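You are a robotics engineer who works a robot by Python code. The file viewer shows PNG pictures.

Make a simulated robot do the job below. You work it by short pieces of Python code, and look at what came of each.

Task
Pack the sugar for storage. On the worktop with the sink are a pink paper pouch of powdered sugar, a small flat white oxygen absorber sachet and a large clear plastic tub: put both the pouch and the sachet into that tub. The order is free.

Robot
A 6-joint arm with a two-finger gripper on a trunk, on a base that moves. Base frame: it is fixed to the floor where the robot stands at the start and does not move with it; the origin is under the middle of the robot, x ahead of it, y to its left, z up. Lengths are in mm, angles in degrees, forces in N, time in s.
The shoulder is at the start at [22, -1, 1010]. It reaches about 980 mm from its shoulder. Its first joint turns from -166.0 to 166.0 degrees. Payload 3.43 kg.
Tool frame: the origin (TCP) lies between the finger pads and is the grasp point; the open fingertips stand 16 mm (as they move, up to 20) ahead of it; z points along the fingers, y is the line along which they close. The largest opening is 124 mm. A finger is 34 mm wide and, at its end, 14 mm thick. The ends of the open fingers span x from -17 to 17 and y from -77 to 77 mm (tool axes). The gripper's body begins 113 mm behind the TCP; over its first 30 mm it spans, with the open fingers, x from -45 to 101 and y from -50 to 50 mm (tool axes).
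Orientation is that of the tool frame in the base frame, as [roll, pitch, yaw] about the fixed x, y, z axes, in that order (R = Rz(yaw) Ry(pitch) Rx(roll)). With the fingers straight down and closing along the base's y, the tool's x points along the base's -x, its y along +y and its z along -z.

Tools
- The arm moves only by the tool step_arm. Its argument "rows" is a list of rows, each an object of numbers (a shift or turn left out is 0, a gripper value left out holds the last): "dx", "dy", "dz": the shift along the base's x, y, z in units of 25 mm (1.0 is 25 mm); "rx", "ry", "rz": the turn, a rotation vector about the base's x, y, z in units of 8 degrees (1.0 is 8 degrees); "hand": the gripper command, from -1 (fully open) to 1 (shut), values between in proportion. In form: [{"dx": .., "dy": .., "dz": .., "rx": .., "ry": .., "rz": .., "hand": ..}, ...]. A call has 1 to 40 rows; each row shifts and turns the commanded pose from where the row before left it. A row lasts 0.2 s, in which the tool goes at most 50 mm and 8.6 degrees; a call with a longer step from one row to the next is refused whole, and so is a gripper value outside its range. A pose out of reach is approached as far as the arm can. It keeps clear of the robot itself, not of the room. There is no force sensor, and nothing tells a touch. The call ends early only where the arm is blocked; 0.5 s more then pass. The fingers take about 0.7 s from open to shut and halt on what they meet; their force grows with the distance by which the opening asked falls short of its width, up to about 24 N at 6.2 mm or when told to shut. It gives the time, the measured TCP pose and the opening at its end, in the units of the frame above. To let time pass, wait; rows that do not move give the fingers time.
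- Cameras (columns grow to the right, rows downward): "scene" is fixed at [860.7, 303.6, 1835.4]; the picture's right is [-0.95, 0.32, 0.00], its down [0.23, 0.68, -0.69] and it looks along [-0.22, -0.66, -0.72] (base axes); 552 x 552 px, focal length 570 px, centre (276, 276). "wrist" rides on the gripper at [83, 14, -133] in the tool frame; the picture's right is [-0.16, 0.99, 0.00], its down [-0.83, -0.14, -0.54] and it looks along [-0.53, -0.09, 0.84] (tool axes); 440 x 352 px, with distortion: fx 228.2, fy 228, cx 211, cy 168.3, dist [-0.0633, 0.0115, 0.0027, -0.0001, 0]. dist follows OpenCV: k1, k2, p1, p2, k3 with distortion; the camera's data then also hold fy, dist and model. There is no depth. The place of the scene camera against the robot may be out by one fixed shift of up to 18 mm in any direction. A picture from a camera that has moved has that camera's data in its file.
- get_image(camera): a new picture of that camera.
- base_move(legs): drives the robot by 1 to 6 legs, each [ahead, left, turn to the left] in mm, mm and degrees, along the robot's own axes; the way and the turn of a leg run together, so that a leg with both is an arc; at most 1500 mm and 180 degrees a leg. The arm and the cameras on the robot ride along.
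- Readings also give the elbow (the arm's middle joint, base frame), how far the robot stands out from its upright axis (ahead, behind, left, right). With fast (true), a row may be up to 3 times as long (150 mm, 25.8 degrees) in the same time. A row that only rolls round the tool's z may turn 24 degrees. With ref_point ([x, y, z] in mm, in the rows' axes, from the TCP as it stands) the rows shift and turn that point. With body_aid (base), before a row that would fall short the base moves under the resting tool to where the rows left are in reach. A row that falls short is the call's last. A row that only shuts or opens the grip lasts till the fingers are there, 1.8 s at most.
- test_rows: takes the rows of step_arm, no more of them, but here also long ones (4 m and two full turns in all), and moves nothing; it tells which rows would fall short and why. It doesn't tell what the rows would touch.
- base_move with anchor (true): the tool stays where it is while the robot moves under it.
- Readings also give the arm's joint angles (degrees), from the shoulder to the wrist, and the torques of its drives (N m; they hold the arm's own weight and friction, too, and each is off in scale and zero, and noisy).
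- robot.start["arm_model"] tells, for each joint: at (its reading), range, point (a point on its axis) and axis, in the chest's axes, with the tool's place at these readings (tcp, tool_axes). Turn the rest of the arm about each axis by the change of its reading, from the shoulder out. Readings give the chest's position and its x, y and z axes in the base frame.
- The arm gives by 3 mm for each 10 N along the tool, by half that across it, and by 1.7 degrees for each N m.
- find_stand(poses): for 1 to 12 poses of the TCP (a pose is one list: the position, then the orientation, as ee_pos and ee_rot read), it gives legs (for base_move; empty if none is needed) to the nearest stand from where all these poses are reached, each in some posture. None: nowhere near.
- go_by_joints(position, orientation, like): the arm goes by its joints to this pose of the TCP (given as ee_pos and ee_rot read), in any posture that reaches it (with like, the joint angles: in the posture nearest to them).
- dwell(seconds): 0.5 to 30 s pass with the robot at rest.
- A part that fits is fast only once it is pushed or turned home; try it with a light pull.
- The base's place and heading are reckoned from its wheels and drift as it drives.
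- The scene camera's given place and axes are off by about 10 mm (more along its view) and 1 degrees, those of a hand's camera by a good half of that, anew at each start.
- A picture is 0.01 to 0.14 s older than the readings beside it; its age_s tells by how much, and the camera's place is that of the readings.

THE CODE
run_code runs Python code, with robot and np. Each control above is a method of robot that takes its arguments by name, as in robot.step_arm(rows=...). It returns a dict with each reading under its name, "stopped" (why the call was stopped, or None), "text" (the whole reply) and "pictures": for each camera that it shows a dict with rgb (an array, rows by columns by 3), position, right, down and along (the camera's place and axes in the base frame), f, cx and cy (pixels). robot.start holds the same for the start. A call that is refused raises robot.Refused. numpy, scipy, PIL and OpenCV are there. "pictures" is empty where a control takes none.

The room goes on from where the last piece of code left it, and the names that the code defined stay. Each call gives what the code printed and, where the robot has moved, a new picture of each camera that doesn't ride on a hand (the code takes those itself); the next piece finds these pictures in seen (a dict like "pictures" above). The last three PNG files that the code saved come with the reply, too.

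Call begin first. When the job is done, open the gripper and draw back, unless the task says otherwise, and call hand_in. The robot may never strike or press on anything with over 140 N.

Request:
begin()

```text
The code runs in /workdir/runs/start0.
time_s: 0.0
ee_pos: [212.4, -396.1, 1001.7]
ee_rot: [179.8, 0.0, 179.9]
width: 124.0
joint angles: [64.5, 4.9, 0.0, 103.3, 0.0, 72.0, -64.4]
joint torques: [1.07, -6.21, 0.24, -4.4, 0.0, -0.75, 0.04]
elbow: [53.8, -61.4, 1345.3]
robot x, y, heading: [0.7, -2.3, 0.2]
stands out: [336.0, 331.0, 373.0, 474.0]
chest position: [1.5, 1.1, 1011.5]
chest axes: [[1.0, 0.0027, -0.0001], [-0.0027, 1.0, -0.001], [0.0001, 0.001, 1.0]]
at 0 s; pictures: scene
```

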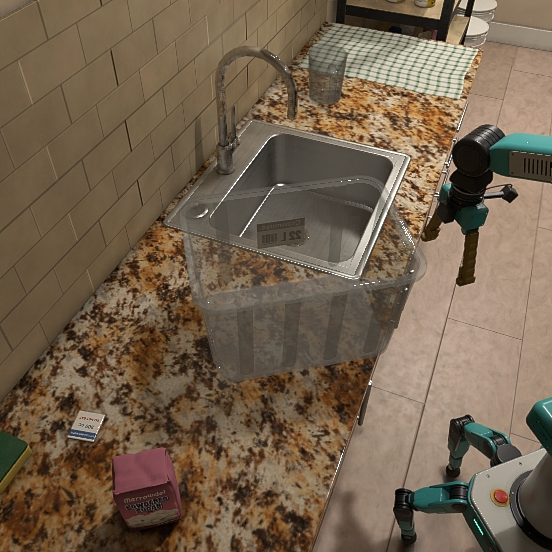

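```python
import json
s=robot.start
for k,v in s.items():
    if k!='pictures': print(k, v)
print({k:{kk:vv for kk,vv in v.items() if kk!='rgb'} for k,v in s['pictures'].items()})
from PIL import Image
w=robot.get_image(camera='wrist')
print(w['text'])
p=w['pictures']['wrist']
print({kk:vv for kk,vv in p.items() if kk!='rgb'})
Image.fromarray(p['rgb']).resize((880,704),Image.LANCZOS).save('w.png')
Image.fromarray(s['pictures']['scene']['rgb']).resize((1104,1104),Image.LANCZOS).save('s.png')
```

```text
stopped None
text time_s: 0.0
ee_pos: [212.4, -396.1, 1001.7]
ee_rot: [179.8, 0.0, 179.9]
width: 124.0
joint angles: [64.5, 4.9, 0.0, 103.3, 0.0, 72.0, -64.4]
joint torques: [1.07, -6.21, 0.24, -4.4, 0.0, -0.75, 0.04]
elbow: [53.8, -61.4, 1345.3]
robot x, y, heading: [0.7, -2.3, 0.2]
stands out: [336.0, 331.0, 373.0, 474.0]
chest position: [1.5, 1.1, 1011.5]
chest axes: [[1.0, 0.0027, -0.0001], [-0.0027, 1.0, -0.001], [0.0001, 0.001, 1.0]]
time_s 0.0
ee_pos [212.4, -396.1, 1001.7]
ee_rot [179.8, 0.0, 179.9]
width 124.0
joint angles [64.5, 4.9, 0.0, 103.3, 0.0, 72.0, -64.4]
joint torques [1.07, -6.21, 0.24, -4.4, 0.0, -0.75, 0.04]
elbow [53.8, -61.4, 1345.3]
robot x, y, heading [0.7, -2.3, 0.2]
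stands out [336.0, 331.0, 373.0, 474.0]
chest position [1.5, 1.1, 1011.5]
chest axes [[1.0, 0.0027, -0.0001], [-0.0027, 1.0, -0.001], [0.0001, 0.001, 1.0]]
arm_model {'at': [64.53, 4.89, 0.0, 103.32, -0.03, 72.04, -64.41], 'range': [[-164.0, 164.0], [-84.0, 118.0], [0.0, 0.0], [2.0, 147.0], [-164.0, 164.0], [-115.0, 115.0], [-172.0, 172.0]], 'point': [[19.9, -0.9, -169.0], [19.9, -1.0, -1.5], [23.6, -8.9, 99.7], [48.6, -61.6, 332.4], [103.5, -177.1, 330.3], [209.6, -399.5, 249.0], [209.4, -399.2, 179.0]], 'axis': [[0.0001, 0.001, -1.0], [0.9028, 0.43, 0.0005], [0.0, 0.0, 0.0], [0.9028, 0.43, 0.0005], [0.4085, -0.8573, -0.3133], [0.9027, 0.4302, -0.0001], [-0.0023, 0.0047, -1.0]], 'slides': [False, False, False, False, False, False, False], 'tcp': [209.0, -398.3, -11.0], 'tool_axes': [[-1.0, 0.0018, 0.0023], [0.0018, 1.0, 0.0047], [-0.0023, 0.0047, -1.0]]}
{'scene': {'position': array([ 860.7,  303.6, 1835.4]), 'right': array([-0.9481,  0.3179,  0.    ]), 'down': array([ 0.2296,  0.6848, -0.6916]), 'along': array([-0.2198, -0.6558, -0.7222]), 'f': 570.2, 'cx': 276.0, 'cy': 276.0, 'age_s': 0.024}, 'wrist': {'position': array([ 130.7, -381.3, 1135.8]), 'right': array([0.1663, 0.9861, 0.0016]), 'down': array([ 0.832 , -0.1412,  0.5365]), 'along': array([ 0.5293, -0.0879, -0.8439]), 'f': 228.2, 'cx': 211.0, 'cy': 168.3, 'fy': 228.0, 'dist': array([-0.0633,  0.0115,  0.0027, -0.0001,  0.    ]), 'model': 'radial', 'age_s': 0.018}}
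taken
{'position': array([ 130.7, -381.3, 1135.8]), 'right': array([0.1663, 0.9861, 0.0016]), 'down': array([ 0.832 , -0.1412,  0.5365]), 'along': array([ 0.5293, -0.0879, -0.8439]), 'f': 228.2, 'cx': 211.0, 'cy': 168.3, 'fy': 228.0, 'dist': array([-0.0633,  0.0115,  0.0027, -0.0001,  0.    ]), 'model': 'radial', 'age_s': 0.018}
at 0 s; pictures: w.png, s.png
```

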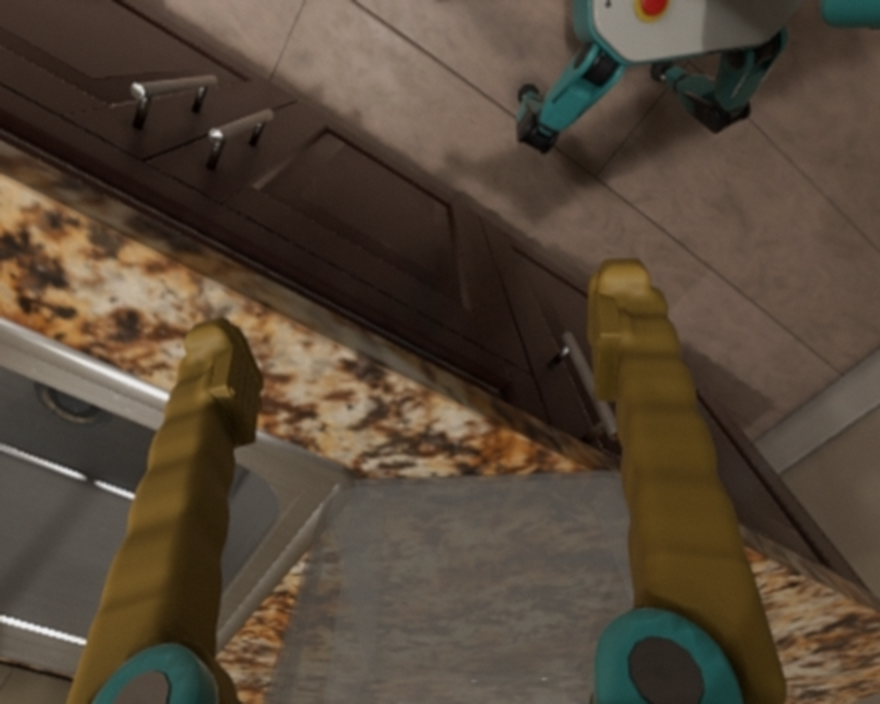

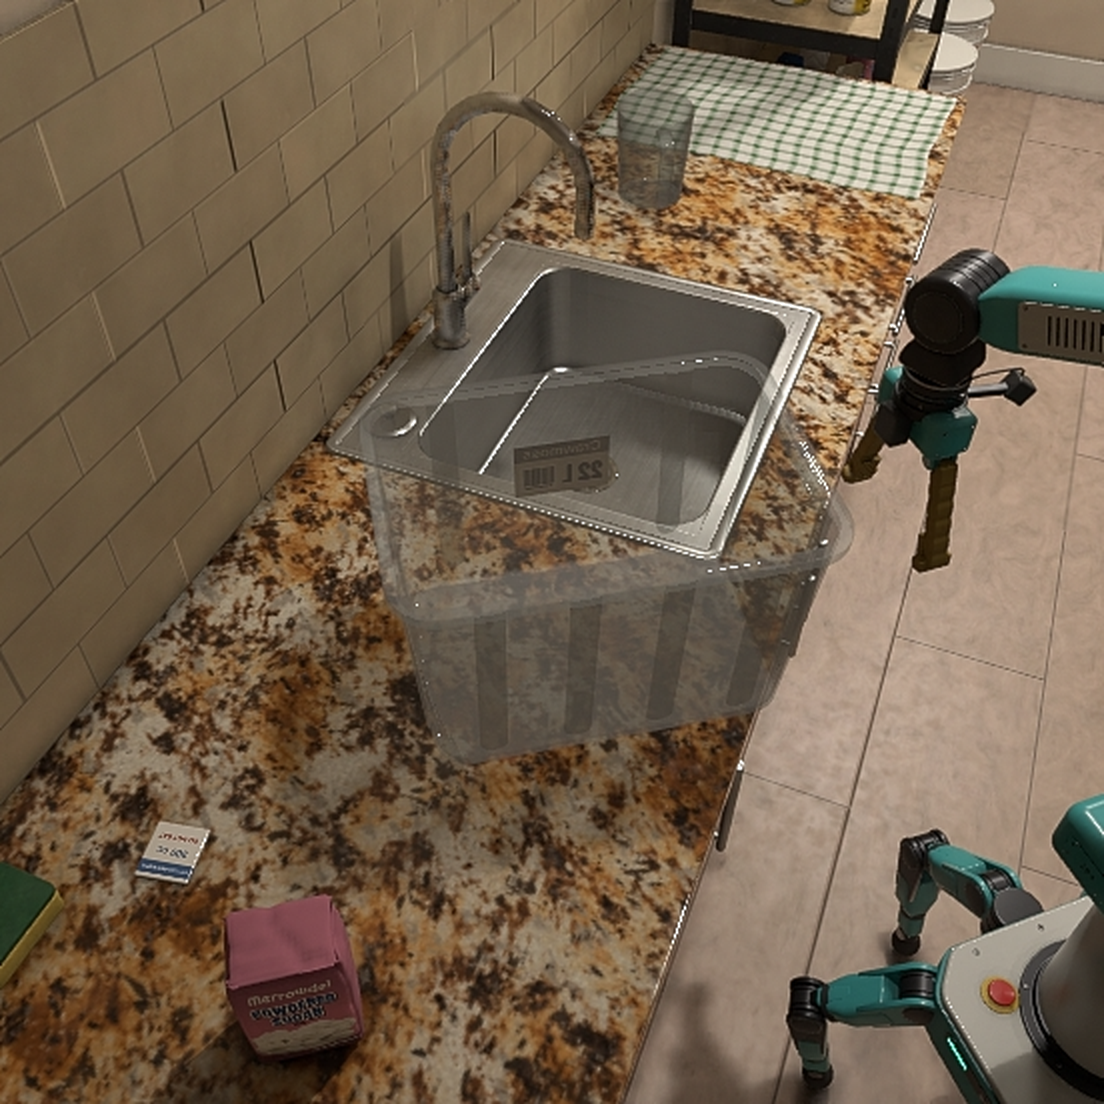

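```python
import cv2
from scipy.spatial.transform import Rotation as Rot
def ray(p,u,v):
    if 'dist' in p:
        K=np.array([[p['f'],0,p['cx']],[0,p['fy'],p['cy']],[0,0,1]])
        x,y=cv2.undistortPoints(np.array([[[u,v]]],float),K,np.array(p['dist'])).ravel()
    else:
        x,y=(u-p['cx'])/p['f'],(v-p['cy'])/p['f']
    d=np.array(p['right'])*x+np.array(p['down'])*y+np.array(p['along'])
    return np.array(p['position'],float),d/np.linalg.norm(d)
def onz(p,u,v,z):
    o,d=ray(p,u,v); return o+d*(z-o[2])/d[2]
def tri(obs):
    A=np.zeros((3,3));b=np.zeros(3);R=[]
    for p,u,v in obs:
        o,d=ray(p,u,v);M=np.eye(3)-np.outer(d,d);A+=M;b+=M@o;R.append((o,M))
    X=np.linalg.solve(A,b)
    return X,[round(float(np.linalg.norm(M@(X-o))),1) for o,M in R]
def proj(p,X):
    X=np.atleast_2d(np.array(X,float))-np.array(p['position'])
    c=np.stack([X@np.array(p['right']),X@np.array(p['down']),X@np.array(p['along'])],1)
    if 'dist' in p:
        K=np.array([[p['f'],0,p['cx']],[0,p['fy'],p['cy']],[0,0,1]])
        return cv2.projectPoints(c,np.zeros(3),np.zeros(3),K,np.array(p['dist']))[0].reshape(-1,2)
    return np.stack([p['cx']+p['f']*c[:,0]/c[:,2],p['cy']+p['f']*c[:,1]/c[:,2]],1)
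np.set_printoptions(precision=1,suppress=True)
S0=s['pictures']['scene'];W0=p
print(tri([(S0,716/2,558/2),(W0,352/2,478/2)]))
for z in (850,880,900):
    print(z)
    for n,(u,v) in dict(edge1=(628,1100),edge2=(760,715),edge3=(935,200),wall=(0,810),wall2=(500,225),sachet=(173,852),pouch_fl=(255,1060),pouch_fr=(362,1042),tub1=(455,768),tub2=(775,705),sink=(716,558)).items():
        print(n,onz(S0,u/2,v/2,z))
```

```text
(array([ 401.1, -481.8,  895.7]), [0.2, 0.2])
850
edge1 [699.4  18.1 850. ]
edge2 [ 428.7 -296.4  850. ]
edge3 [ -319.1 -1169.3   850. ]
wall [1187.1 -430.7  850. ]
wall2 [  404.8 -1326.5   850. ]
sachet [1030.4 -330.   850. ]
pouch_fl [ 984.5 -111.1  850. ]
pouch_fr [896.3 -97.1 850. ]
tub1 [ 750.2 -335.2  850. ]
tub2 [ 408.  -303.1  850. ]
sink [ 378.8 -519.8  850. ]
880
edge1 [704.3  26.8 880. ]
edge2 [ 441.9 -278.1  880. ]
edge3 [ -283.2 -1124.5   880. ]
wall [1177.2 -408.3  880. ]
wall2 [  418.6 -1276.9   880. ]
sachet [1025.2 -310.7  880. ]
pouch_fl [980.7 -98.4 880. ]
pouch_fr [895.2 -84.9 880. ]
tub1 [ 753.6 -315.8  880. ]
tub2 [ 421.8 -284.6  880. ]
sink [ 393.5 -494.7  880. ]
900
edge1 [707.6  32.6 900. ]
edge2 [ 450.7 -266.   900. ]
edge3 [ -259.2 -1094.6   900. ]
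wall [1170.6 -393.4  900. ]
wall2 [  427.9 -1243.8   900. ]
sachet [1021.8 -297.8  900. ]
pouch_fl [978.2 -90.  900. ]
pouch_fr [894.5 -76.8 900. ]
tub1 [ 755.8 -302.8  900. ]
tub2 [ 431.  -272.3  900. ]
sink [ 403.3 -478.   900. ]
at 0 s; pictures: none, as the robot has not moved
```

```python
state={'r':s}
def RR(rpy): return Rot.from_euler('xyz',rpy,degrees=True)
def cur():
    r=state['r']; return np.array(r['ee_pos'],float),RR(r['ee_rot'])
def mkrows(P,R=None,step=30,astep=6,hand=None,start=None):
    p0,R0=start if start is not None else cur()
    if R is None: R=R0
    d=np.array(P,float)-p0; rv=(R*R0.inv()).as_rotvec(degrees=True)
    n=int(max(1,np.ceil(np.linalg.norm(d)/step),np.ceil(np.linalg.norm(rv)/astep)))
    row=dict(dx=d[0]/n/25,dy=d[1]/n/25,dz=d[2]/n/25,rx=rv[0]/n/8,ry=rv[1]/n/8,rz=rv[2]/n/8)
    row={k:float(v) for k,v in row.items()}
    if hand is not None: row['hand']=hand
    return [dict(row) for _ in range(n)]
def show(r):
    print('t',r['time_s'],'pos',r['ee_pos'],'rot',r['ee_rot'],'w',r['width'],'stopped',r['stopped'])
    print('  q',r['joint angles'],'tau',r['joint torques'],'elbow',r['elbow'])
def run(rows,**k):
    for i in range(0,len(rows),40):
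        r=robot.step_arm(rows=rows[i:i+40],**k); state['r']=r
        if r['stopped']: break
    show(r); return r
def move(P,R=None,**k): return run(mkrows(P,R,**k))
pics={}
def snap(name,cam='wrist',sc=2):
    p=robot.get_image(camera=cam)['pictures'][cam]; pics[name]=p
    im=Image.fromarray(p['rgb']); im.resize((im.width*sc,im.height*sc),Image.LANCZOS).save(name+'.png'); return p
print(robot.test_rows(rows=mkrows([212,-396,1250]))['text'])
r=move([212,-396,1250]); print(r['text'])
snap('w1')
```

```text
every row is in reach
t 2.5 pos [213.0, -394.1, 1248.8] rot [179.8, -0.1, 179.8] w 124.0 stopped None
  q [64.6, 10.6, 0.0, 58.3, 0.0, 111.4, -64.5] tau [0.28, -12.14, 0.29, -7.33, 0.02, -0.2, 0.03] elbow [66.3, -87.3, 1334.6]
time_s: 2.5
ee_pos: [213.0, -394.1, 1248.8]
ee_rot: [179.8, -0.1, 179.8]
width: 124.0
joint angles: [64.6, 10.6, 0.0, 58.3, 0.0, 111.4, -64.5]
joint torques: [0.28, -12.14, 0.29, -7.33, 0.02, -0.2, 0.03]
elbow: [66.3, -87.3, 1334.6]
joints allow a turn about the tool's z of: [230.0, -100.0]
robot x, y, heading: [2.5, 3.5, 0.4]
stands out: [329.0, 331.0, 376.0, 474.0]
chest position: [2.2, 3.6, 1009.7]
chest axes: [[1.0, -0.0003, -0.0003], [0.0003, 1.0, -0.0008], [0.0003, 0.0008, 1.0]]
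at 2 s; pictures: scene, w1.png
```

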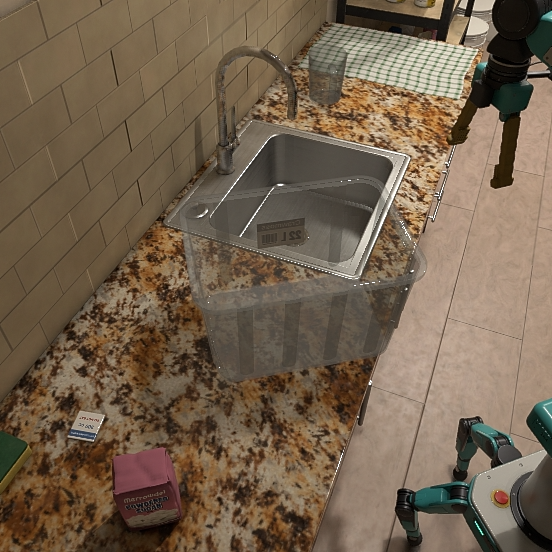

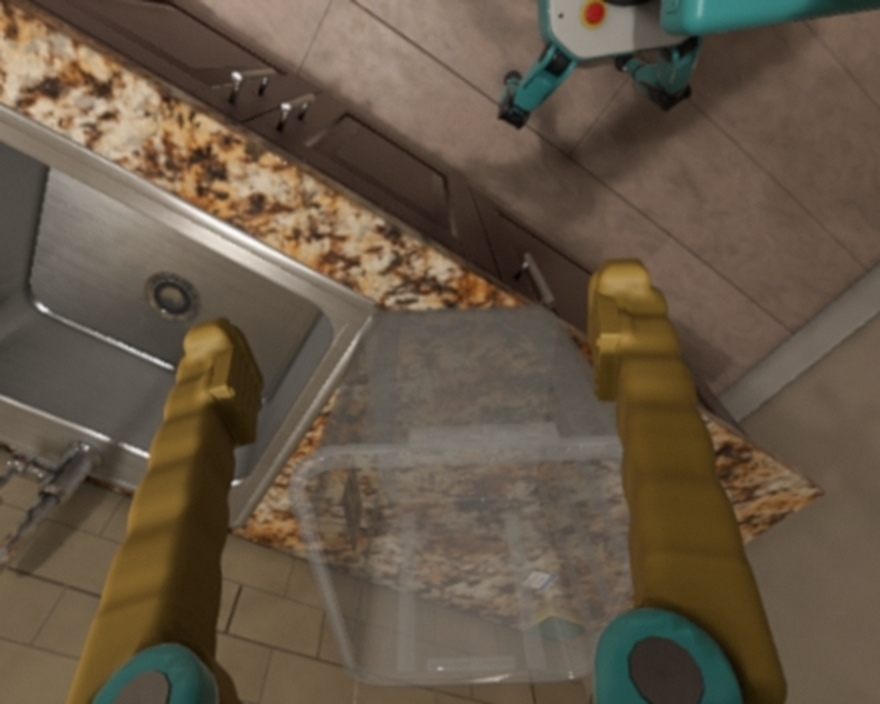

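```python
W1=pics['w1']
nv=np.array([0.758,-0.652,0]);tv=np.array([0.652,0.758,0])
def nt(X): return np.array([X@nv,X@tv,X[2]])
for n,(u,v,z) in dict(corner=(822,492,895),edge=(0,105,895),edge_b=(0,108,895),base1=(715,397,0),base2=(880,262,0),cab=(500,280,100)).items():
    X=onz(W1,u/2,v/2,z);print(n,X,nt(X))
print(tri([(S0,716/2,558/2),(W0,352/2,478/2),(W1,378/2,307/2)]))
print('sachet',tri([(S0,173/2,852/2),(W1,538/2,579/2)]))
print('rim near-sink corner',tri([(S0,748/2,355/2),(W1,298/2,462/2)]))
print('rim far-sink corner',tri([(S0,364/2,410/2),(W1,355/2,680/2)]))
for z in (1100,1130):
  for n,(u,v) in dict(a=(395,615),b=(850,550),c=(752,352),d=(360,405)).items():
    X=onz(S0,u/2,v/2,z);print(n,X,nt(X))
```

```text
corner [867.  198.2 895. ] [527.9 715.6 895. ]
edge [  90.4 -801.9  895. ] [ 591.3 -548.9  895. ]
edge_b [  92.8 -803.6  895. ] [ 594.3 -548.6  895. ]
base1 [1484.2  593.9    0. ] [ 737.8 1417.9    0. ]
base2 [ 961.5 1081.3    0. ] [  23.8 1446.5    0. ]
cab [ 772.1 -241.2  100. ] [742.5 320.6 100. ]
(array([ 396.1, -481. ,  892.9]), [4.7, 5.5, 9.2])
sachet (array([1022.8, -300.3,  899.9]), [2.2, 2.2])
rim near-sink corner (array([ 376.8, -518.6, 1144.4]), [1.8, 1.8])
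rim far-sink corner (array([ 760.6, -567.9, 1144.3]), [5.9, 5.9])
a [ 786.6 -336.4 1100. ] [ 815.6  257.9 1100. ]
b [ 383.4 -281.8 1100. ] [ 474.3   36.4 1100. ]
c [ 338.9 -577.7 1100. ] [ 633.6 -216.9 1100. ]
d [ 756.4 -622.9 1100. ] [ 979.5   21.  1100. ]
a [ 789.7 -310.3 1130. ] [ 800.8  279.7 1130. ]
b [ 402.9 -257.9 1130. ] [ 473.5   67.2 1130. ]
c [ 360.2 -541.8 1130. ] [ 626.3 -175.8 1130. ]
d [ 760.7 -585.1 1130. ] [ 958.1   52.4 1130. ]
at 2 s; pictures: none, as the robot has not moved
```

```python
for n,(u,v,z) in dict(e0=(0,3,895),e1=(260,152,895),e2=(515,300,895),e3=(822,492,895)).items():
    X=onz(W1,u/2,v/2,z);print(n,X,nt(X))
r=robot.base_move(legs=[[0,0,-41.1],[0,420,0],[70,0,0]]);state['r']=r;print(r['text'])
snap('w2')
```

```text
e0 [  13.8 -748.3  895. ] [ 498.3 -558.2  895. ]
e1 [ 186.7 -556.6  895. ] [ 504.4 -300.2  895. ]
e2 [ 403.8 -311.   895. ] [508.9  27.6 895. ]
e3 [867.  198.2 895. ] [527.9 715.6 895. ]
time_s: 17.2
ee_pos: [224.0, -170.2, 1247.8]
ee_rot: [179.8, -0.2, 139.0]
width: 124.0
joint angles: [64.5, 10.4, 0.0, 58.7, -0.1, 111.2, -64.4]
joint torques: [1.53, -15.78, 0.08, -10.76, -0.11, -0.57, 0.05]
elbow: [315.8, 157.6, 1335.2]
robot x, y, heading: [326.9, 265.0, -41.0]
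stands out: [324.0, 321.0, 373.0, 474.0]
chest position: [326.7, 266.5, 1010.7]
chest axes: [[0.7563, -0.6543, 0.0001], [0.6543, 0.7563, -0.0013], [0.0007, 0.001, 1.0]]
at 17 s; pictures: scene, w2.png
```

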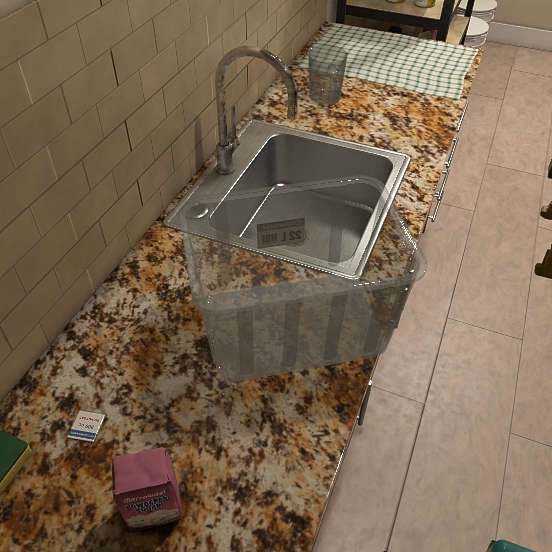

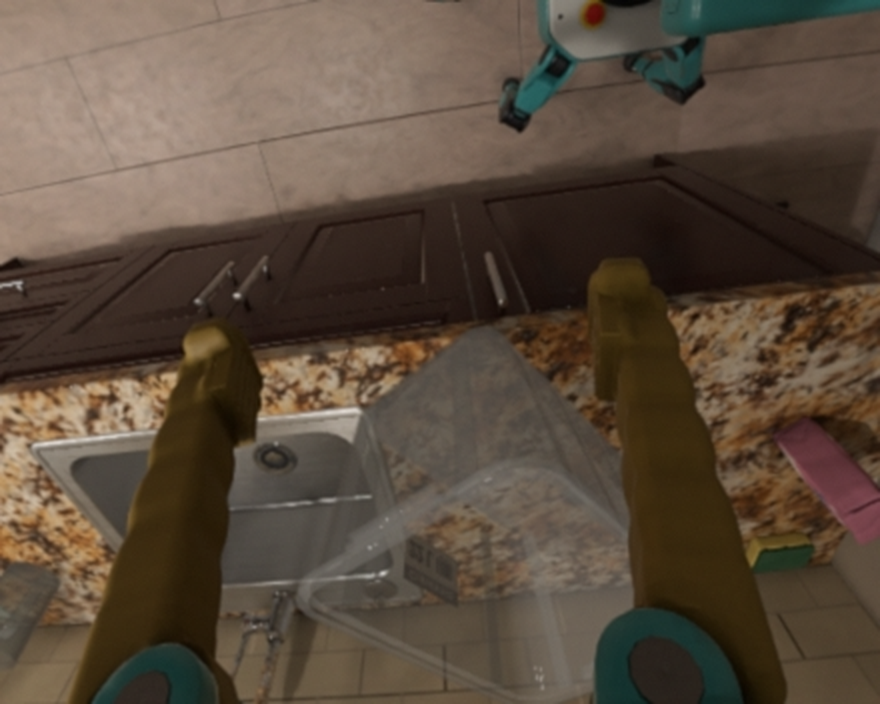

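```python
B=Rot.from_matrix(np.diag([-1.,1,-1]))
def Rt(yaw,tilt=0): return Rot.from_euler('z',yaw,degrees=True)*Rot.from_euler('y',-tilt,degrees=True)*B
def NT(n,t,z): 
    M=np.array([nv[:2],tv[:2]]); xy=np.linalg.solve(M,[n,t]); return np.array([xy[0],xy[1],z],float)
rows=mkrows(NT(540,480,1230),Rt(-41,0))
print(robot.test_rows(rows=rows)['text'])
r=run(rows); snap('w3')
```

```text
every row is in reach
t 21.5 pos [726.4, 16.2, 1228.9] rot [179.9, -0.1, 138.8] w 124.0 stopped None
  q [-8.9, 11.7, 0.0, 60.2, 0.0, 108.3, 9.0] tau [2.46, -11.33, 0.13, -6.99, -0.1, -0.34, 0.01] elbow [430.6, 198.8, 1333.6]
at 21 s; pictures: scene, w3.png
```

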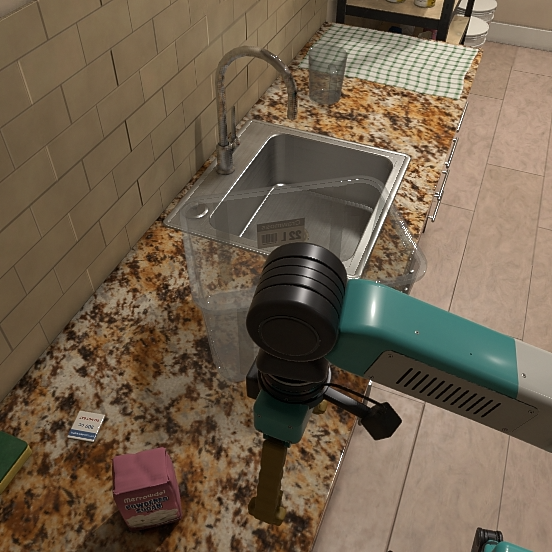

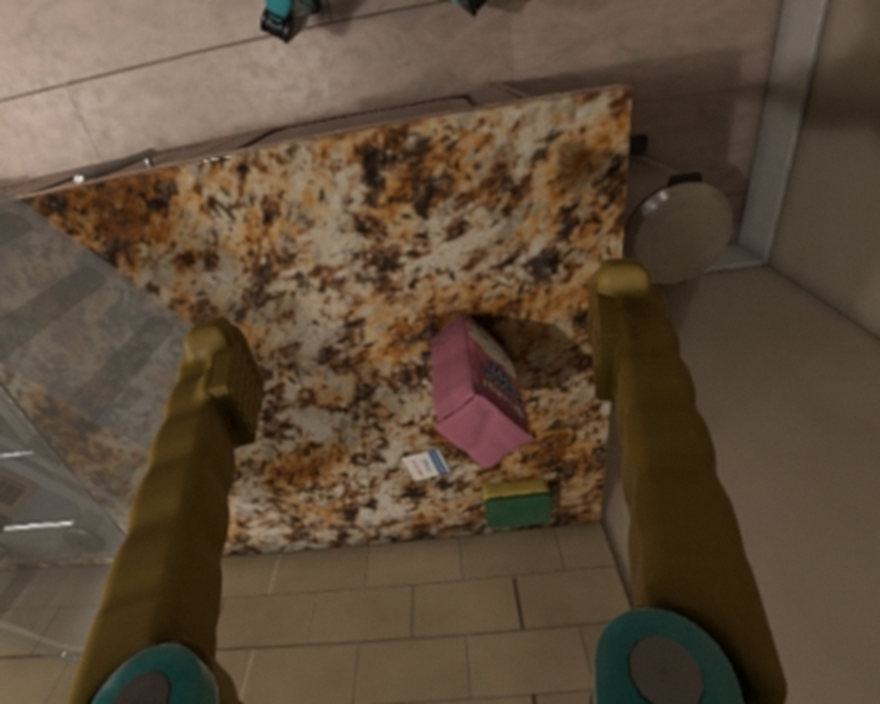

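```python
def crop(p,box,name,sc=8):
    im=Image.fromarray(p['rgb']).crop(box); im=im.resize((im.width*sc,im.height*sc),Image.BICUBIC); im.save(name+'.png')
crop(S0,(60,400,190,540),'c1',7)
crop(pics['w3'],(190,145,290,270),'c2',8)
crop(pics['w2'],(360,195,440,295),'c3',8)
```

```text
at 21 s; pictures: c1.png, c2.png, c3.png
```

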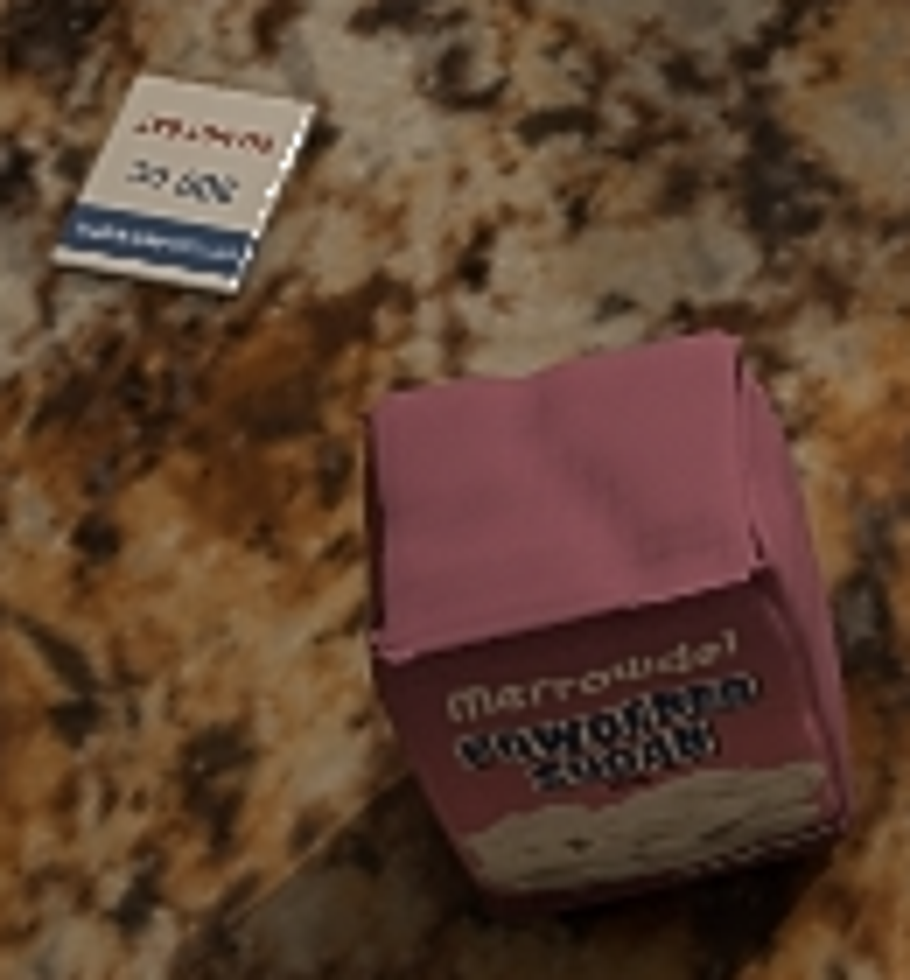

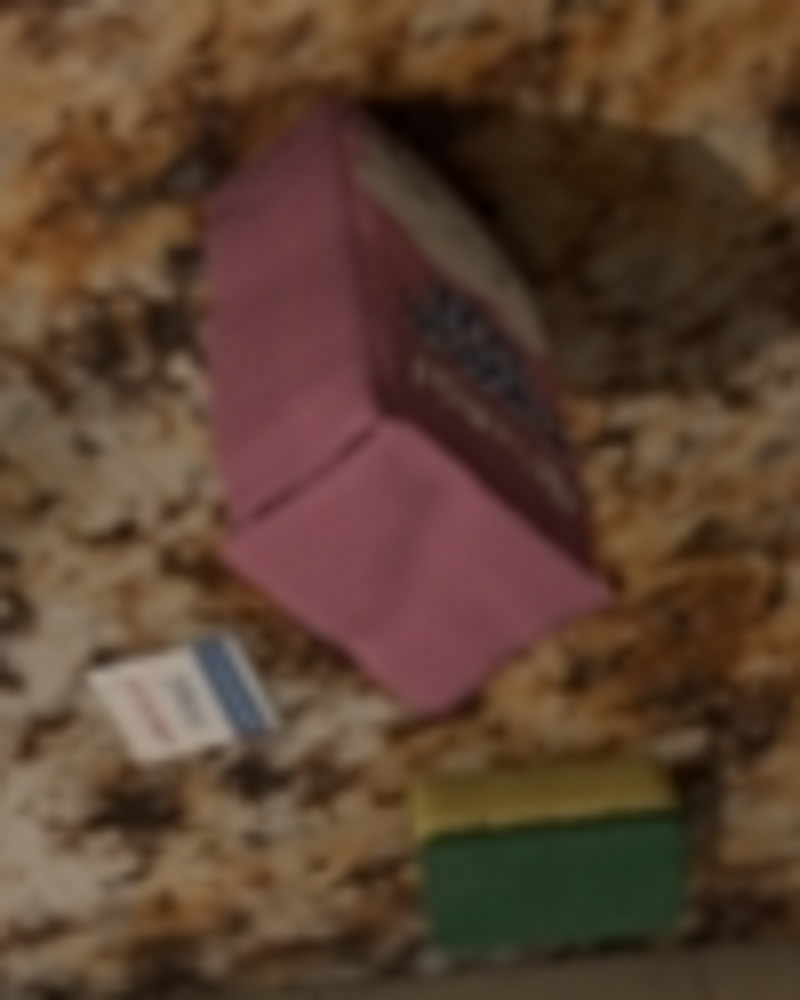

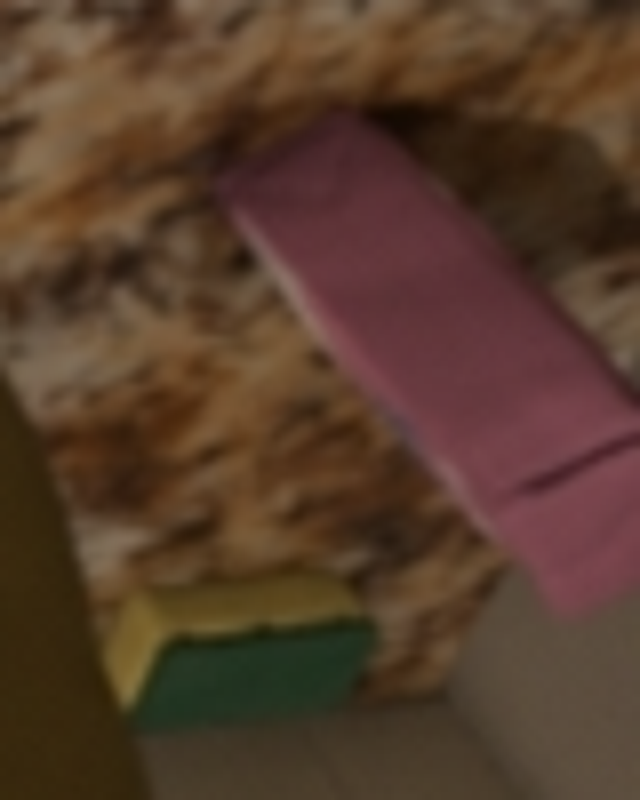

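```python
def uc(box,sc,u,v): return box[0]+u/sc-0.5,box[1]+v/sc-0.5
W3=pics['w3'];W2=pics['w2']
for n,a,b in [('A',(738,338),(222,550)),('B',(765,572),(385,415)),('C',(385,660),(612,597)),('D',(372,405),(430,715)),('bot',(850,828),(335,100)),
  ('s1',(142,75),(140,762)),('s2',(316,103),(90,675)),('s3',(236,295),(228,632)),('s4',(52,260),(280,728))]:
    X,e=tri([(S0,*uc((60,400),7,*a)),(W3,*uc((190,145),8,*b))]);print(n,X,nt(X),e)
print('w2-w3')
for n,a,b in [('A',(500,510),(222,550)),('D',(570,618),(430,715)),('bot',(345,108),(335,100)),('bot2',(215,185),(205,205))]:
    X,e=tri([(W2,*uc((360,195),8,*a)),(W3,*uc((190,145),8,*b))]);print(n,X,nt(X),e)
for n,(u,v,z) in dict(e0=(30,198,895),e1=(630,87,895),w=(602,520,895),w2=(230,555,895),h=(80,178,780)).items():
    X=onz(W3,u/2,v/2,z);print(n,X,nt(X))
```

```text
A [ 888.6 -154.  1020. ] [ 774.   462.6 1020. ] [8.6, 8.6]
B [ 895.  -102.  1011.7] [ 744.9  506.3 1011.7] [6.9, 6.9]
C [ 972.6 -102.2 1024.7] [ 803.9  556.7 1024.7] [7.0, 7.0]
D [ 966.7 -160.9 1025.3] [ 837.7  508.3 1025.3] [8.6, 8.6]
bot [ 895.6 -106.4  852. ] [748.2 503.3 852. ] [4.4, 4.4]
s1 [1032.5 -366.6  871.3] [1021.6  395.3  871.3] [10.8, 10.8]
s2 [ 989.1 -344.5  867.2] [974.4 383.8 867.2] [10.0, 10.0]
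s3 [1017.7 -296.5  862.5] [964.7 438.8 862.5] [9.9, 9.9]
s4 [1061.  -316.3  872.2] [1010.5  452.   872.2] [10.0, 10.0]
w2-w3
A [ 867.2 -139.2 1053.9] [ 748.1  459.9 1053.9] [0.6, 0.6]
D [ 940.7 -147.7 1056.6] [ 809.4  501.4 1056.6] [0.1, 0.1]
bot [870.4 -88.7 912.5] [717.6 500.2 912.5] [0.4, 0.4]
bot2 [ 863.7 -138.5  915.2] [744.9 458.1 915.2] [0.8, 0.8]
e0 [ 427.2 -277.   895. ] [504.4  68.6 895. ]
e1 [835.9 184.1 895. ] [513.5 684.5 895. ]
w [1322.9 -240.3  895. ] [1159.4  680.3  895. ]
w2 [ 887.8 -730.6  895. ] [1149.3   25.   895. ]
h [ 413.6 -296.4  780. ] [506.7  45.  780. ]
at 21 s; pictures: none, as the robot has not moved
```

```python
r=robot.base_move(legs=[[65,0,0]]);state['r']=r;print(r['text'])
r=move(NT(600,430,1200),Rt(-20,0)); snap('w4')
r=move(NT(660,590,1180),Rt(-50,0)); snap('w5')
```

```text
time_s: 23.8
ee_pos: [776.1, -32.6, 1229.6]
ee_rot: [-179.9, -0.1, 139.3]
width: 124.0
joint angles: [-8.5, 10.7, 0.0, 61.4, -0.1, 107.8, 8.3]
joint torques: [1.65, -9.77, 0.19, -5.29, -0.08, 0.2, 0.03]
elbow: [477.1, 157.4, 1331.5]
robot x, y, heading: [374.7, 223.8, -40.5]
stands out: [514.0, 313.0, 377.0, 374.0]
chest position: [378.7, 222.4, 1011.3]
chest axes: [[0.7568, -0.6536, -0.0015], [0.6536, 0.7568, -0.0011], [0.0019, -0.0002, 1.0]]
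t 25.1 pos [733.0, -66.0, 1200.9] rot [179.7, 0.0, 159.9] w 124.0 stopped None
  q [-1.5, 5.9, 0.0, 72.1, 0.3, 102.0, -19.0] tau [-0.99, -8.66, 0.19, -6.29, 0.13, -0.11, 0.03] elbow [447.3, 163.9, 1340.6]
t 27.4 pos [885.7, 15.5, 1176.6] rot [-179.7, 0.3, 130.5] w 124.0 stopped None
  q [-20.0, 24.2, 0.0, 50.9, -0.4, 104.7, 28.7] tau [2.63, -25.75, 0.12, -10.44, -0.25, -0.01, 0.02] elbow [548.8, 144.9, 1304.1]
at 27 s; pictures: scene, w4.png, w5.png
```

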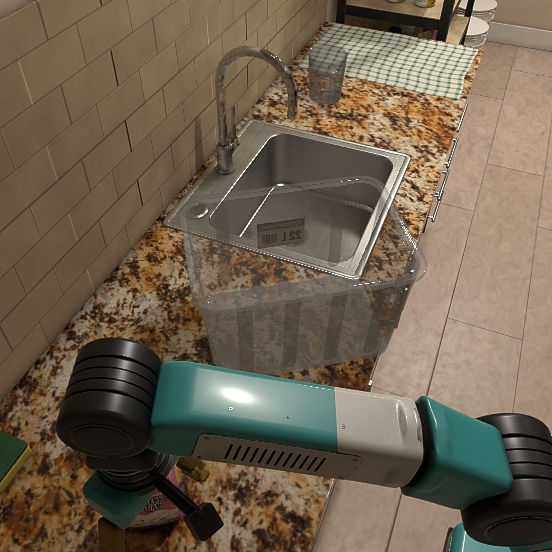

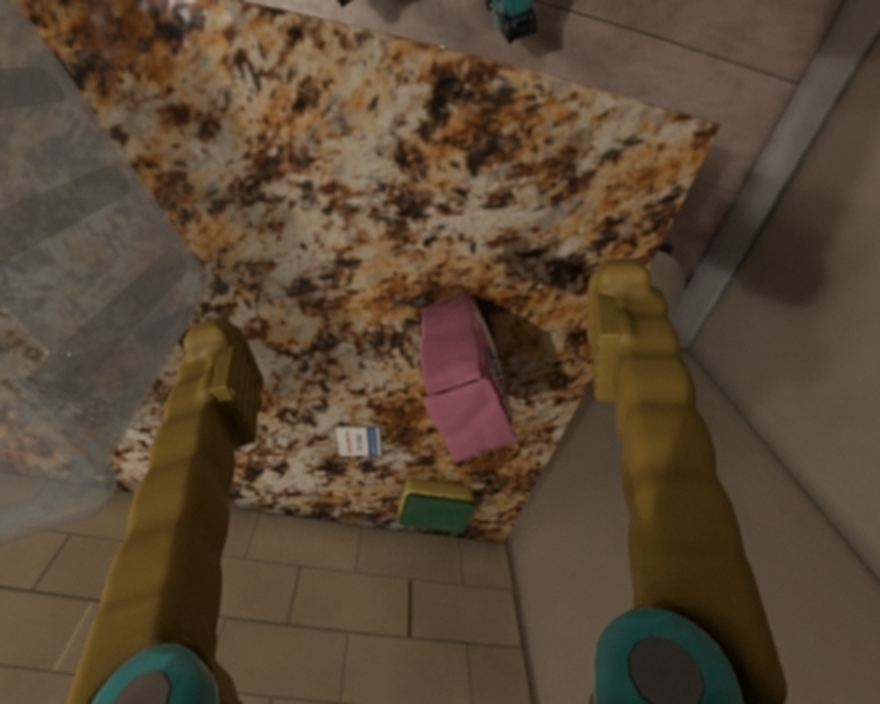

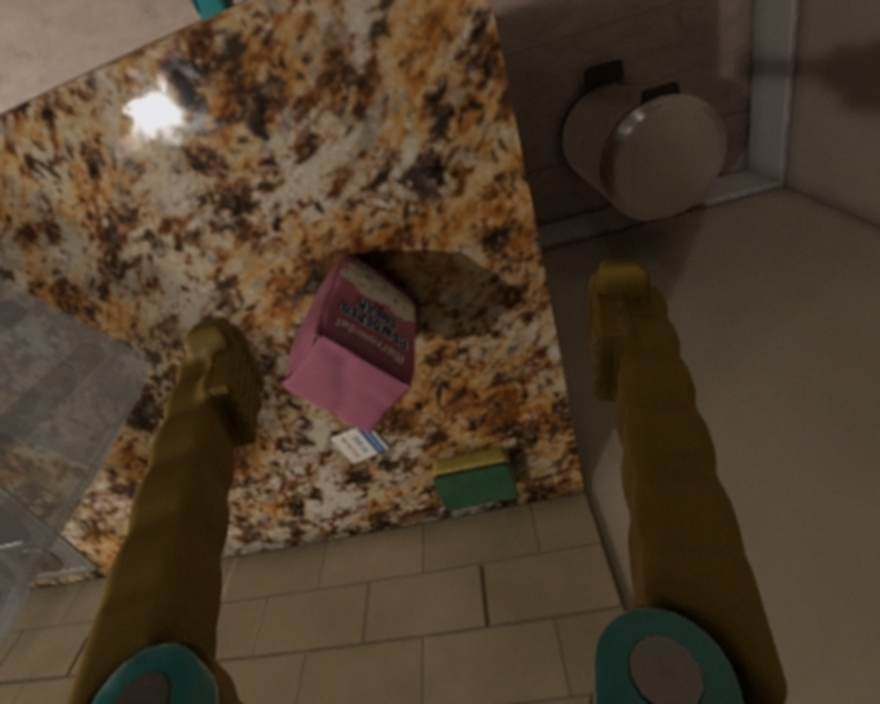

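```python
W4=pics['w4'];W5=pics['w5']
def ortho(p,z,x0,x1,y0,y1,res=1.0):
    xs=np.arange(x0,x1,res);ys=np.arange(y0,y1,res)
    X,Y=np.meshgrid(xs,ys[::-1]);P=np.stack([X.ravel(),Y.ravel(),np.full(X.size,z)],1)
    uv=proj(p,P).astype(np.float32).reshape(X.shape+(2,))
    return cv2.remap(p['rgb'],uv[...,0],uv[...,1],cv2.INTER_CUBIC)
def match(pa,pb,ratio=0.75):
    sift=cv2.SIFT_create(contrastThreshold=0.02)
    def f(p):
        g=cv2.resize(cv2.cvtColor(p['rgb'],cv2.COLOR_RGB2GRAY),None,fx=2,fy=2,interpolation=cv2.INTER_CUBIC)
        k,d=sift.detectAndCompute(g,None);return np.array([q.pt for q in k])/2-0.25,d
    ka,da=f(pa);kb,db=f(pb);out=[]
    for m,n in cv2.BFMatcher().knnMatch(da,db,k=2):
        if m.distance<ratio*n.distance:
            X,e=tri([(pa,*ka[m.queryIdx]),(pb,*kb[m.trainIdx])]);out.append([*X,e[0],*ka[m.queryIdx],*kb[m.trainIdx]])
    return np.array(out)
M=match(W4,W5);g=M[(abs(M[:,2]-900)<50)&(M[:,3]<8)]
print(len(M),len(g),np.percentile(g[:,2],[10,25,50,75,90]),np.median(g[:,3]))
A=np.c_[g[:,0]-900,g[:,1]+100,np.ones(len(g))];print(np.linalg.lstsq(A,g[:,2],rcond=None)[0]*[100,100,1])
crop(W4,(160,135,280,245),'c1',8);crop(W5,(130,120,230,240),'c2',8)
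```

```text
672 657 [917.3 919.  920.8 923.4 925.2] 2.3
[ -0.1   1.8 921.5]
at 27 s; pictures: c1.png, c2.png
```

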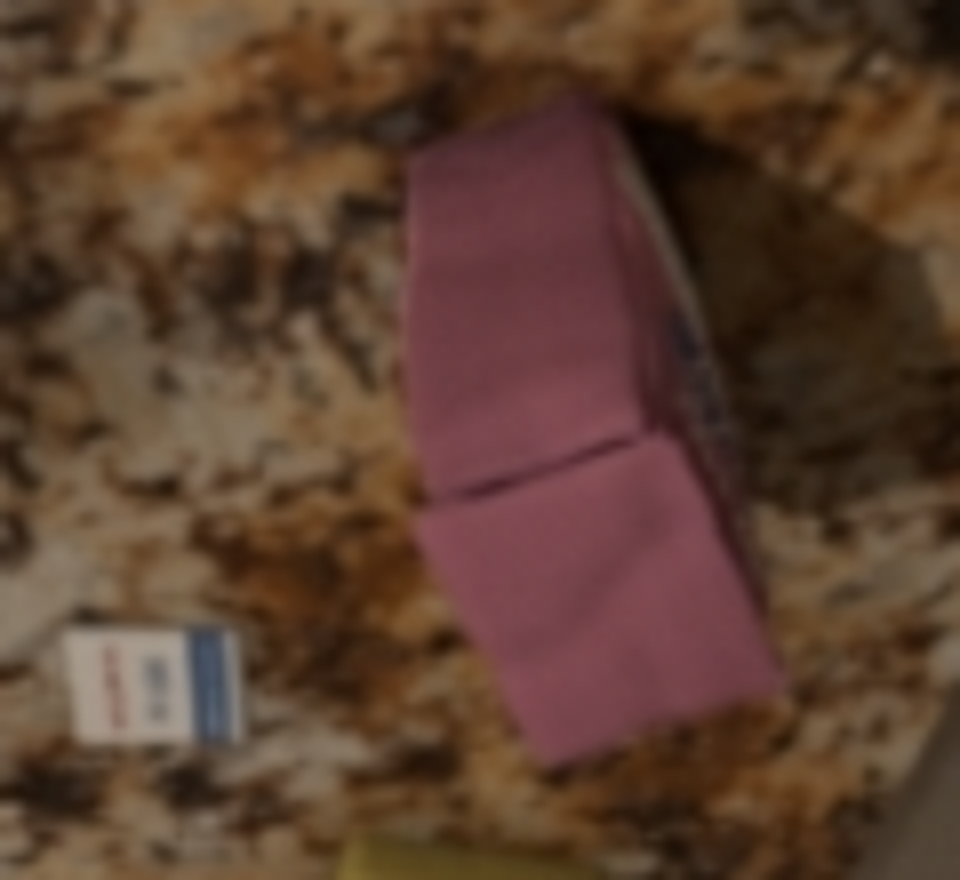

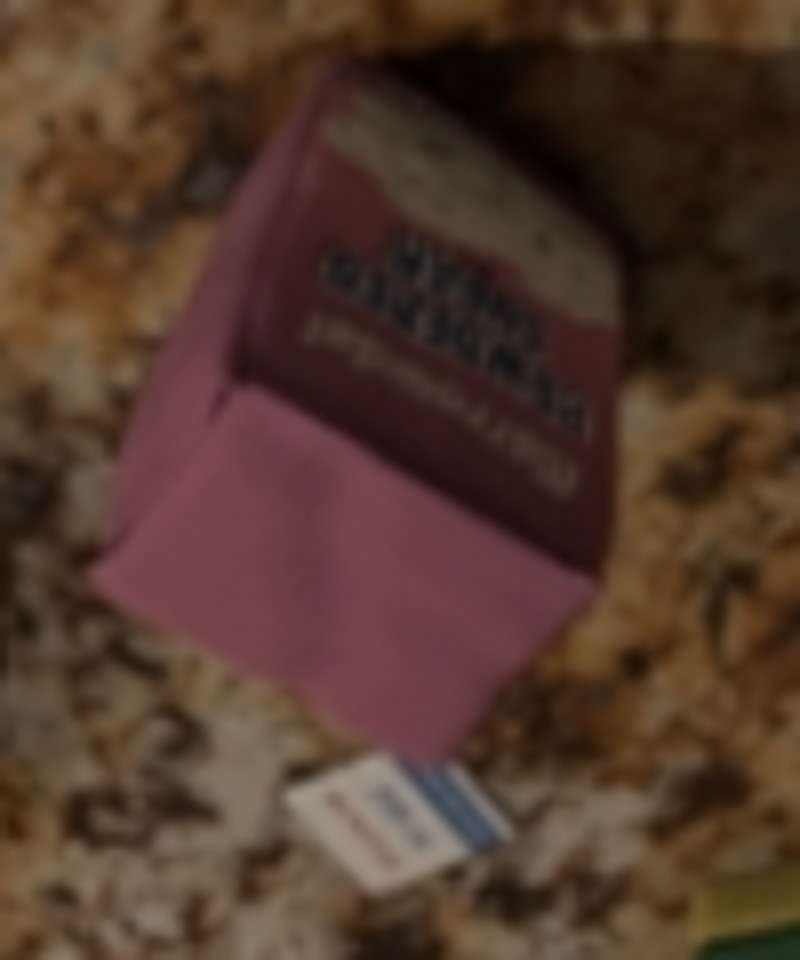

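```python
cor=[('A',(415,515),(88,572)),('B',(662,430),(243,385)),('C',(785,682),(600,585)),('D',(548,768),(432,768)),('bot',(588,92),(342,58)),
  ('s1',(78,745),(372,893)),('s2',(66,628),(285,795)),('s4',(243,742),(514,832))]
for n,a,b in cor:
    X,e=tri([(W4,*uc((160,135),8,*a)),(W5,*uc((130,120),8,*b))]);print(n,X,nt(X),e)
poses={}
def snap2(name):
    r=robot.dwell(seconds=0.5);state['r']=r
    p=snap(name);poses[name]=(np.array(r['ee_pos']),RR(r['ee_rot']));return p
snap2('w5b')
move(NT(680,500,1180),Rt(-5,10));snap2('w6')
move(NT(620,500,1130),Rt(-75,0));snap2('w7')
move(NT(700,470,1200),Rt(-41,20));snap2('w8')
```

```text
A [ 858.1 -134.5 1061.9] [ 738.1  457.5 1061.9] [3.2, 3.2]
B [ 865.6  -85.2 1059.6] [ 711.7  499.8 1059.6] [2.5, 2.5]
C [ 936.8  -90.8 1060.9] [ 769.3  541.9 1060.9] [3.0, 3.0]
D [ 931.  -143.6 1064.1] [ 799.3  498.2 1064.1] [3.5, 3.5]
bot [861.8 -86.  925.3] [709.3 496.7 925.3] [2.8, 2.8]
s1 [ 990.6 -334.2  922.6] [968.8 392.5 922.6] [3.5, 3.5]
s2 [ 949.5 -310.2  920.3] [922.  383.9 920.3] [2.4, 2.4]
s4 [1015.4 -287.   922.9] [956.9 444.5 922.9] [3.6, 3.6]
t 30.4 pos [833.8, -70.4, 1182.1] rot [179.8, 10.2, 174.7] w 124.0 stopped None
  q [-5.7, 13.1, 0.0, 66.4, 5.2, 91.6, -29.4] tau [-0.61, -7.26, 0.03, -2.79, 0.15, 0.2, 0.01] elbow [485.9, 147.8, 1333.4]
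t 33.9 pos [798.8, -22.8, 1129.8] rot [-179.8, -0.1, 105.0] w 124.0 stopped None
  q [-11.3, 8.6, 0.0, 79.5, 0.0, 92.1, 45.5] tau [2.21, -15.9, 0.12, -9.51, -0.04, -0.29, 0.04] elbow [465.9, 167.2, 1338.8]
t 36.4 pos [835.8, -106.5, 1198.8] rot [180.0, 19.5, 139.0] w 124.0 stopped None
  q [-6.7, 8.8, 0.0, 71.0, -2.4, 80.9, 6.6] tau [3.03, -18.02, 0.15, -12.23, -0.11, -1.18, 0.06] elbow [467.2, 160.2, 1339.6]
at 37 s; pictures: scene, w6.png, w7.png, w8.png
```

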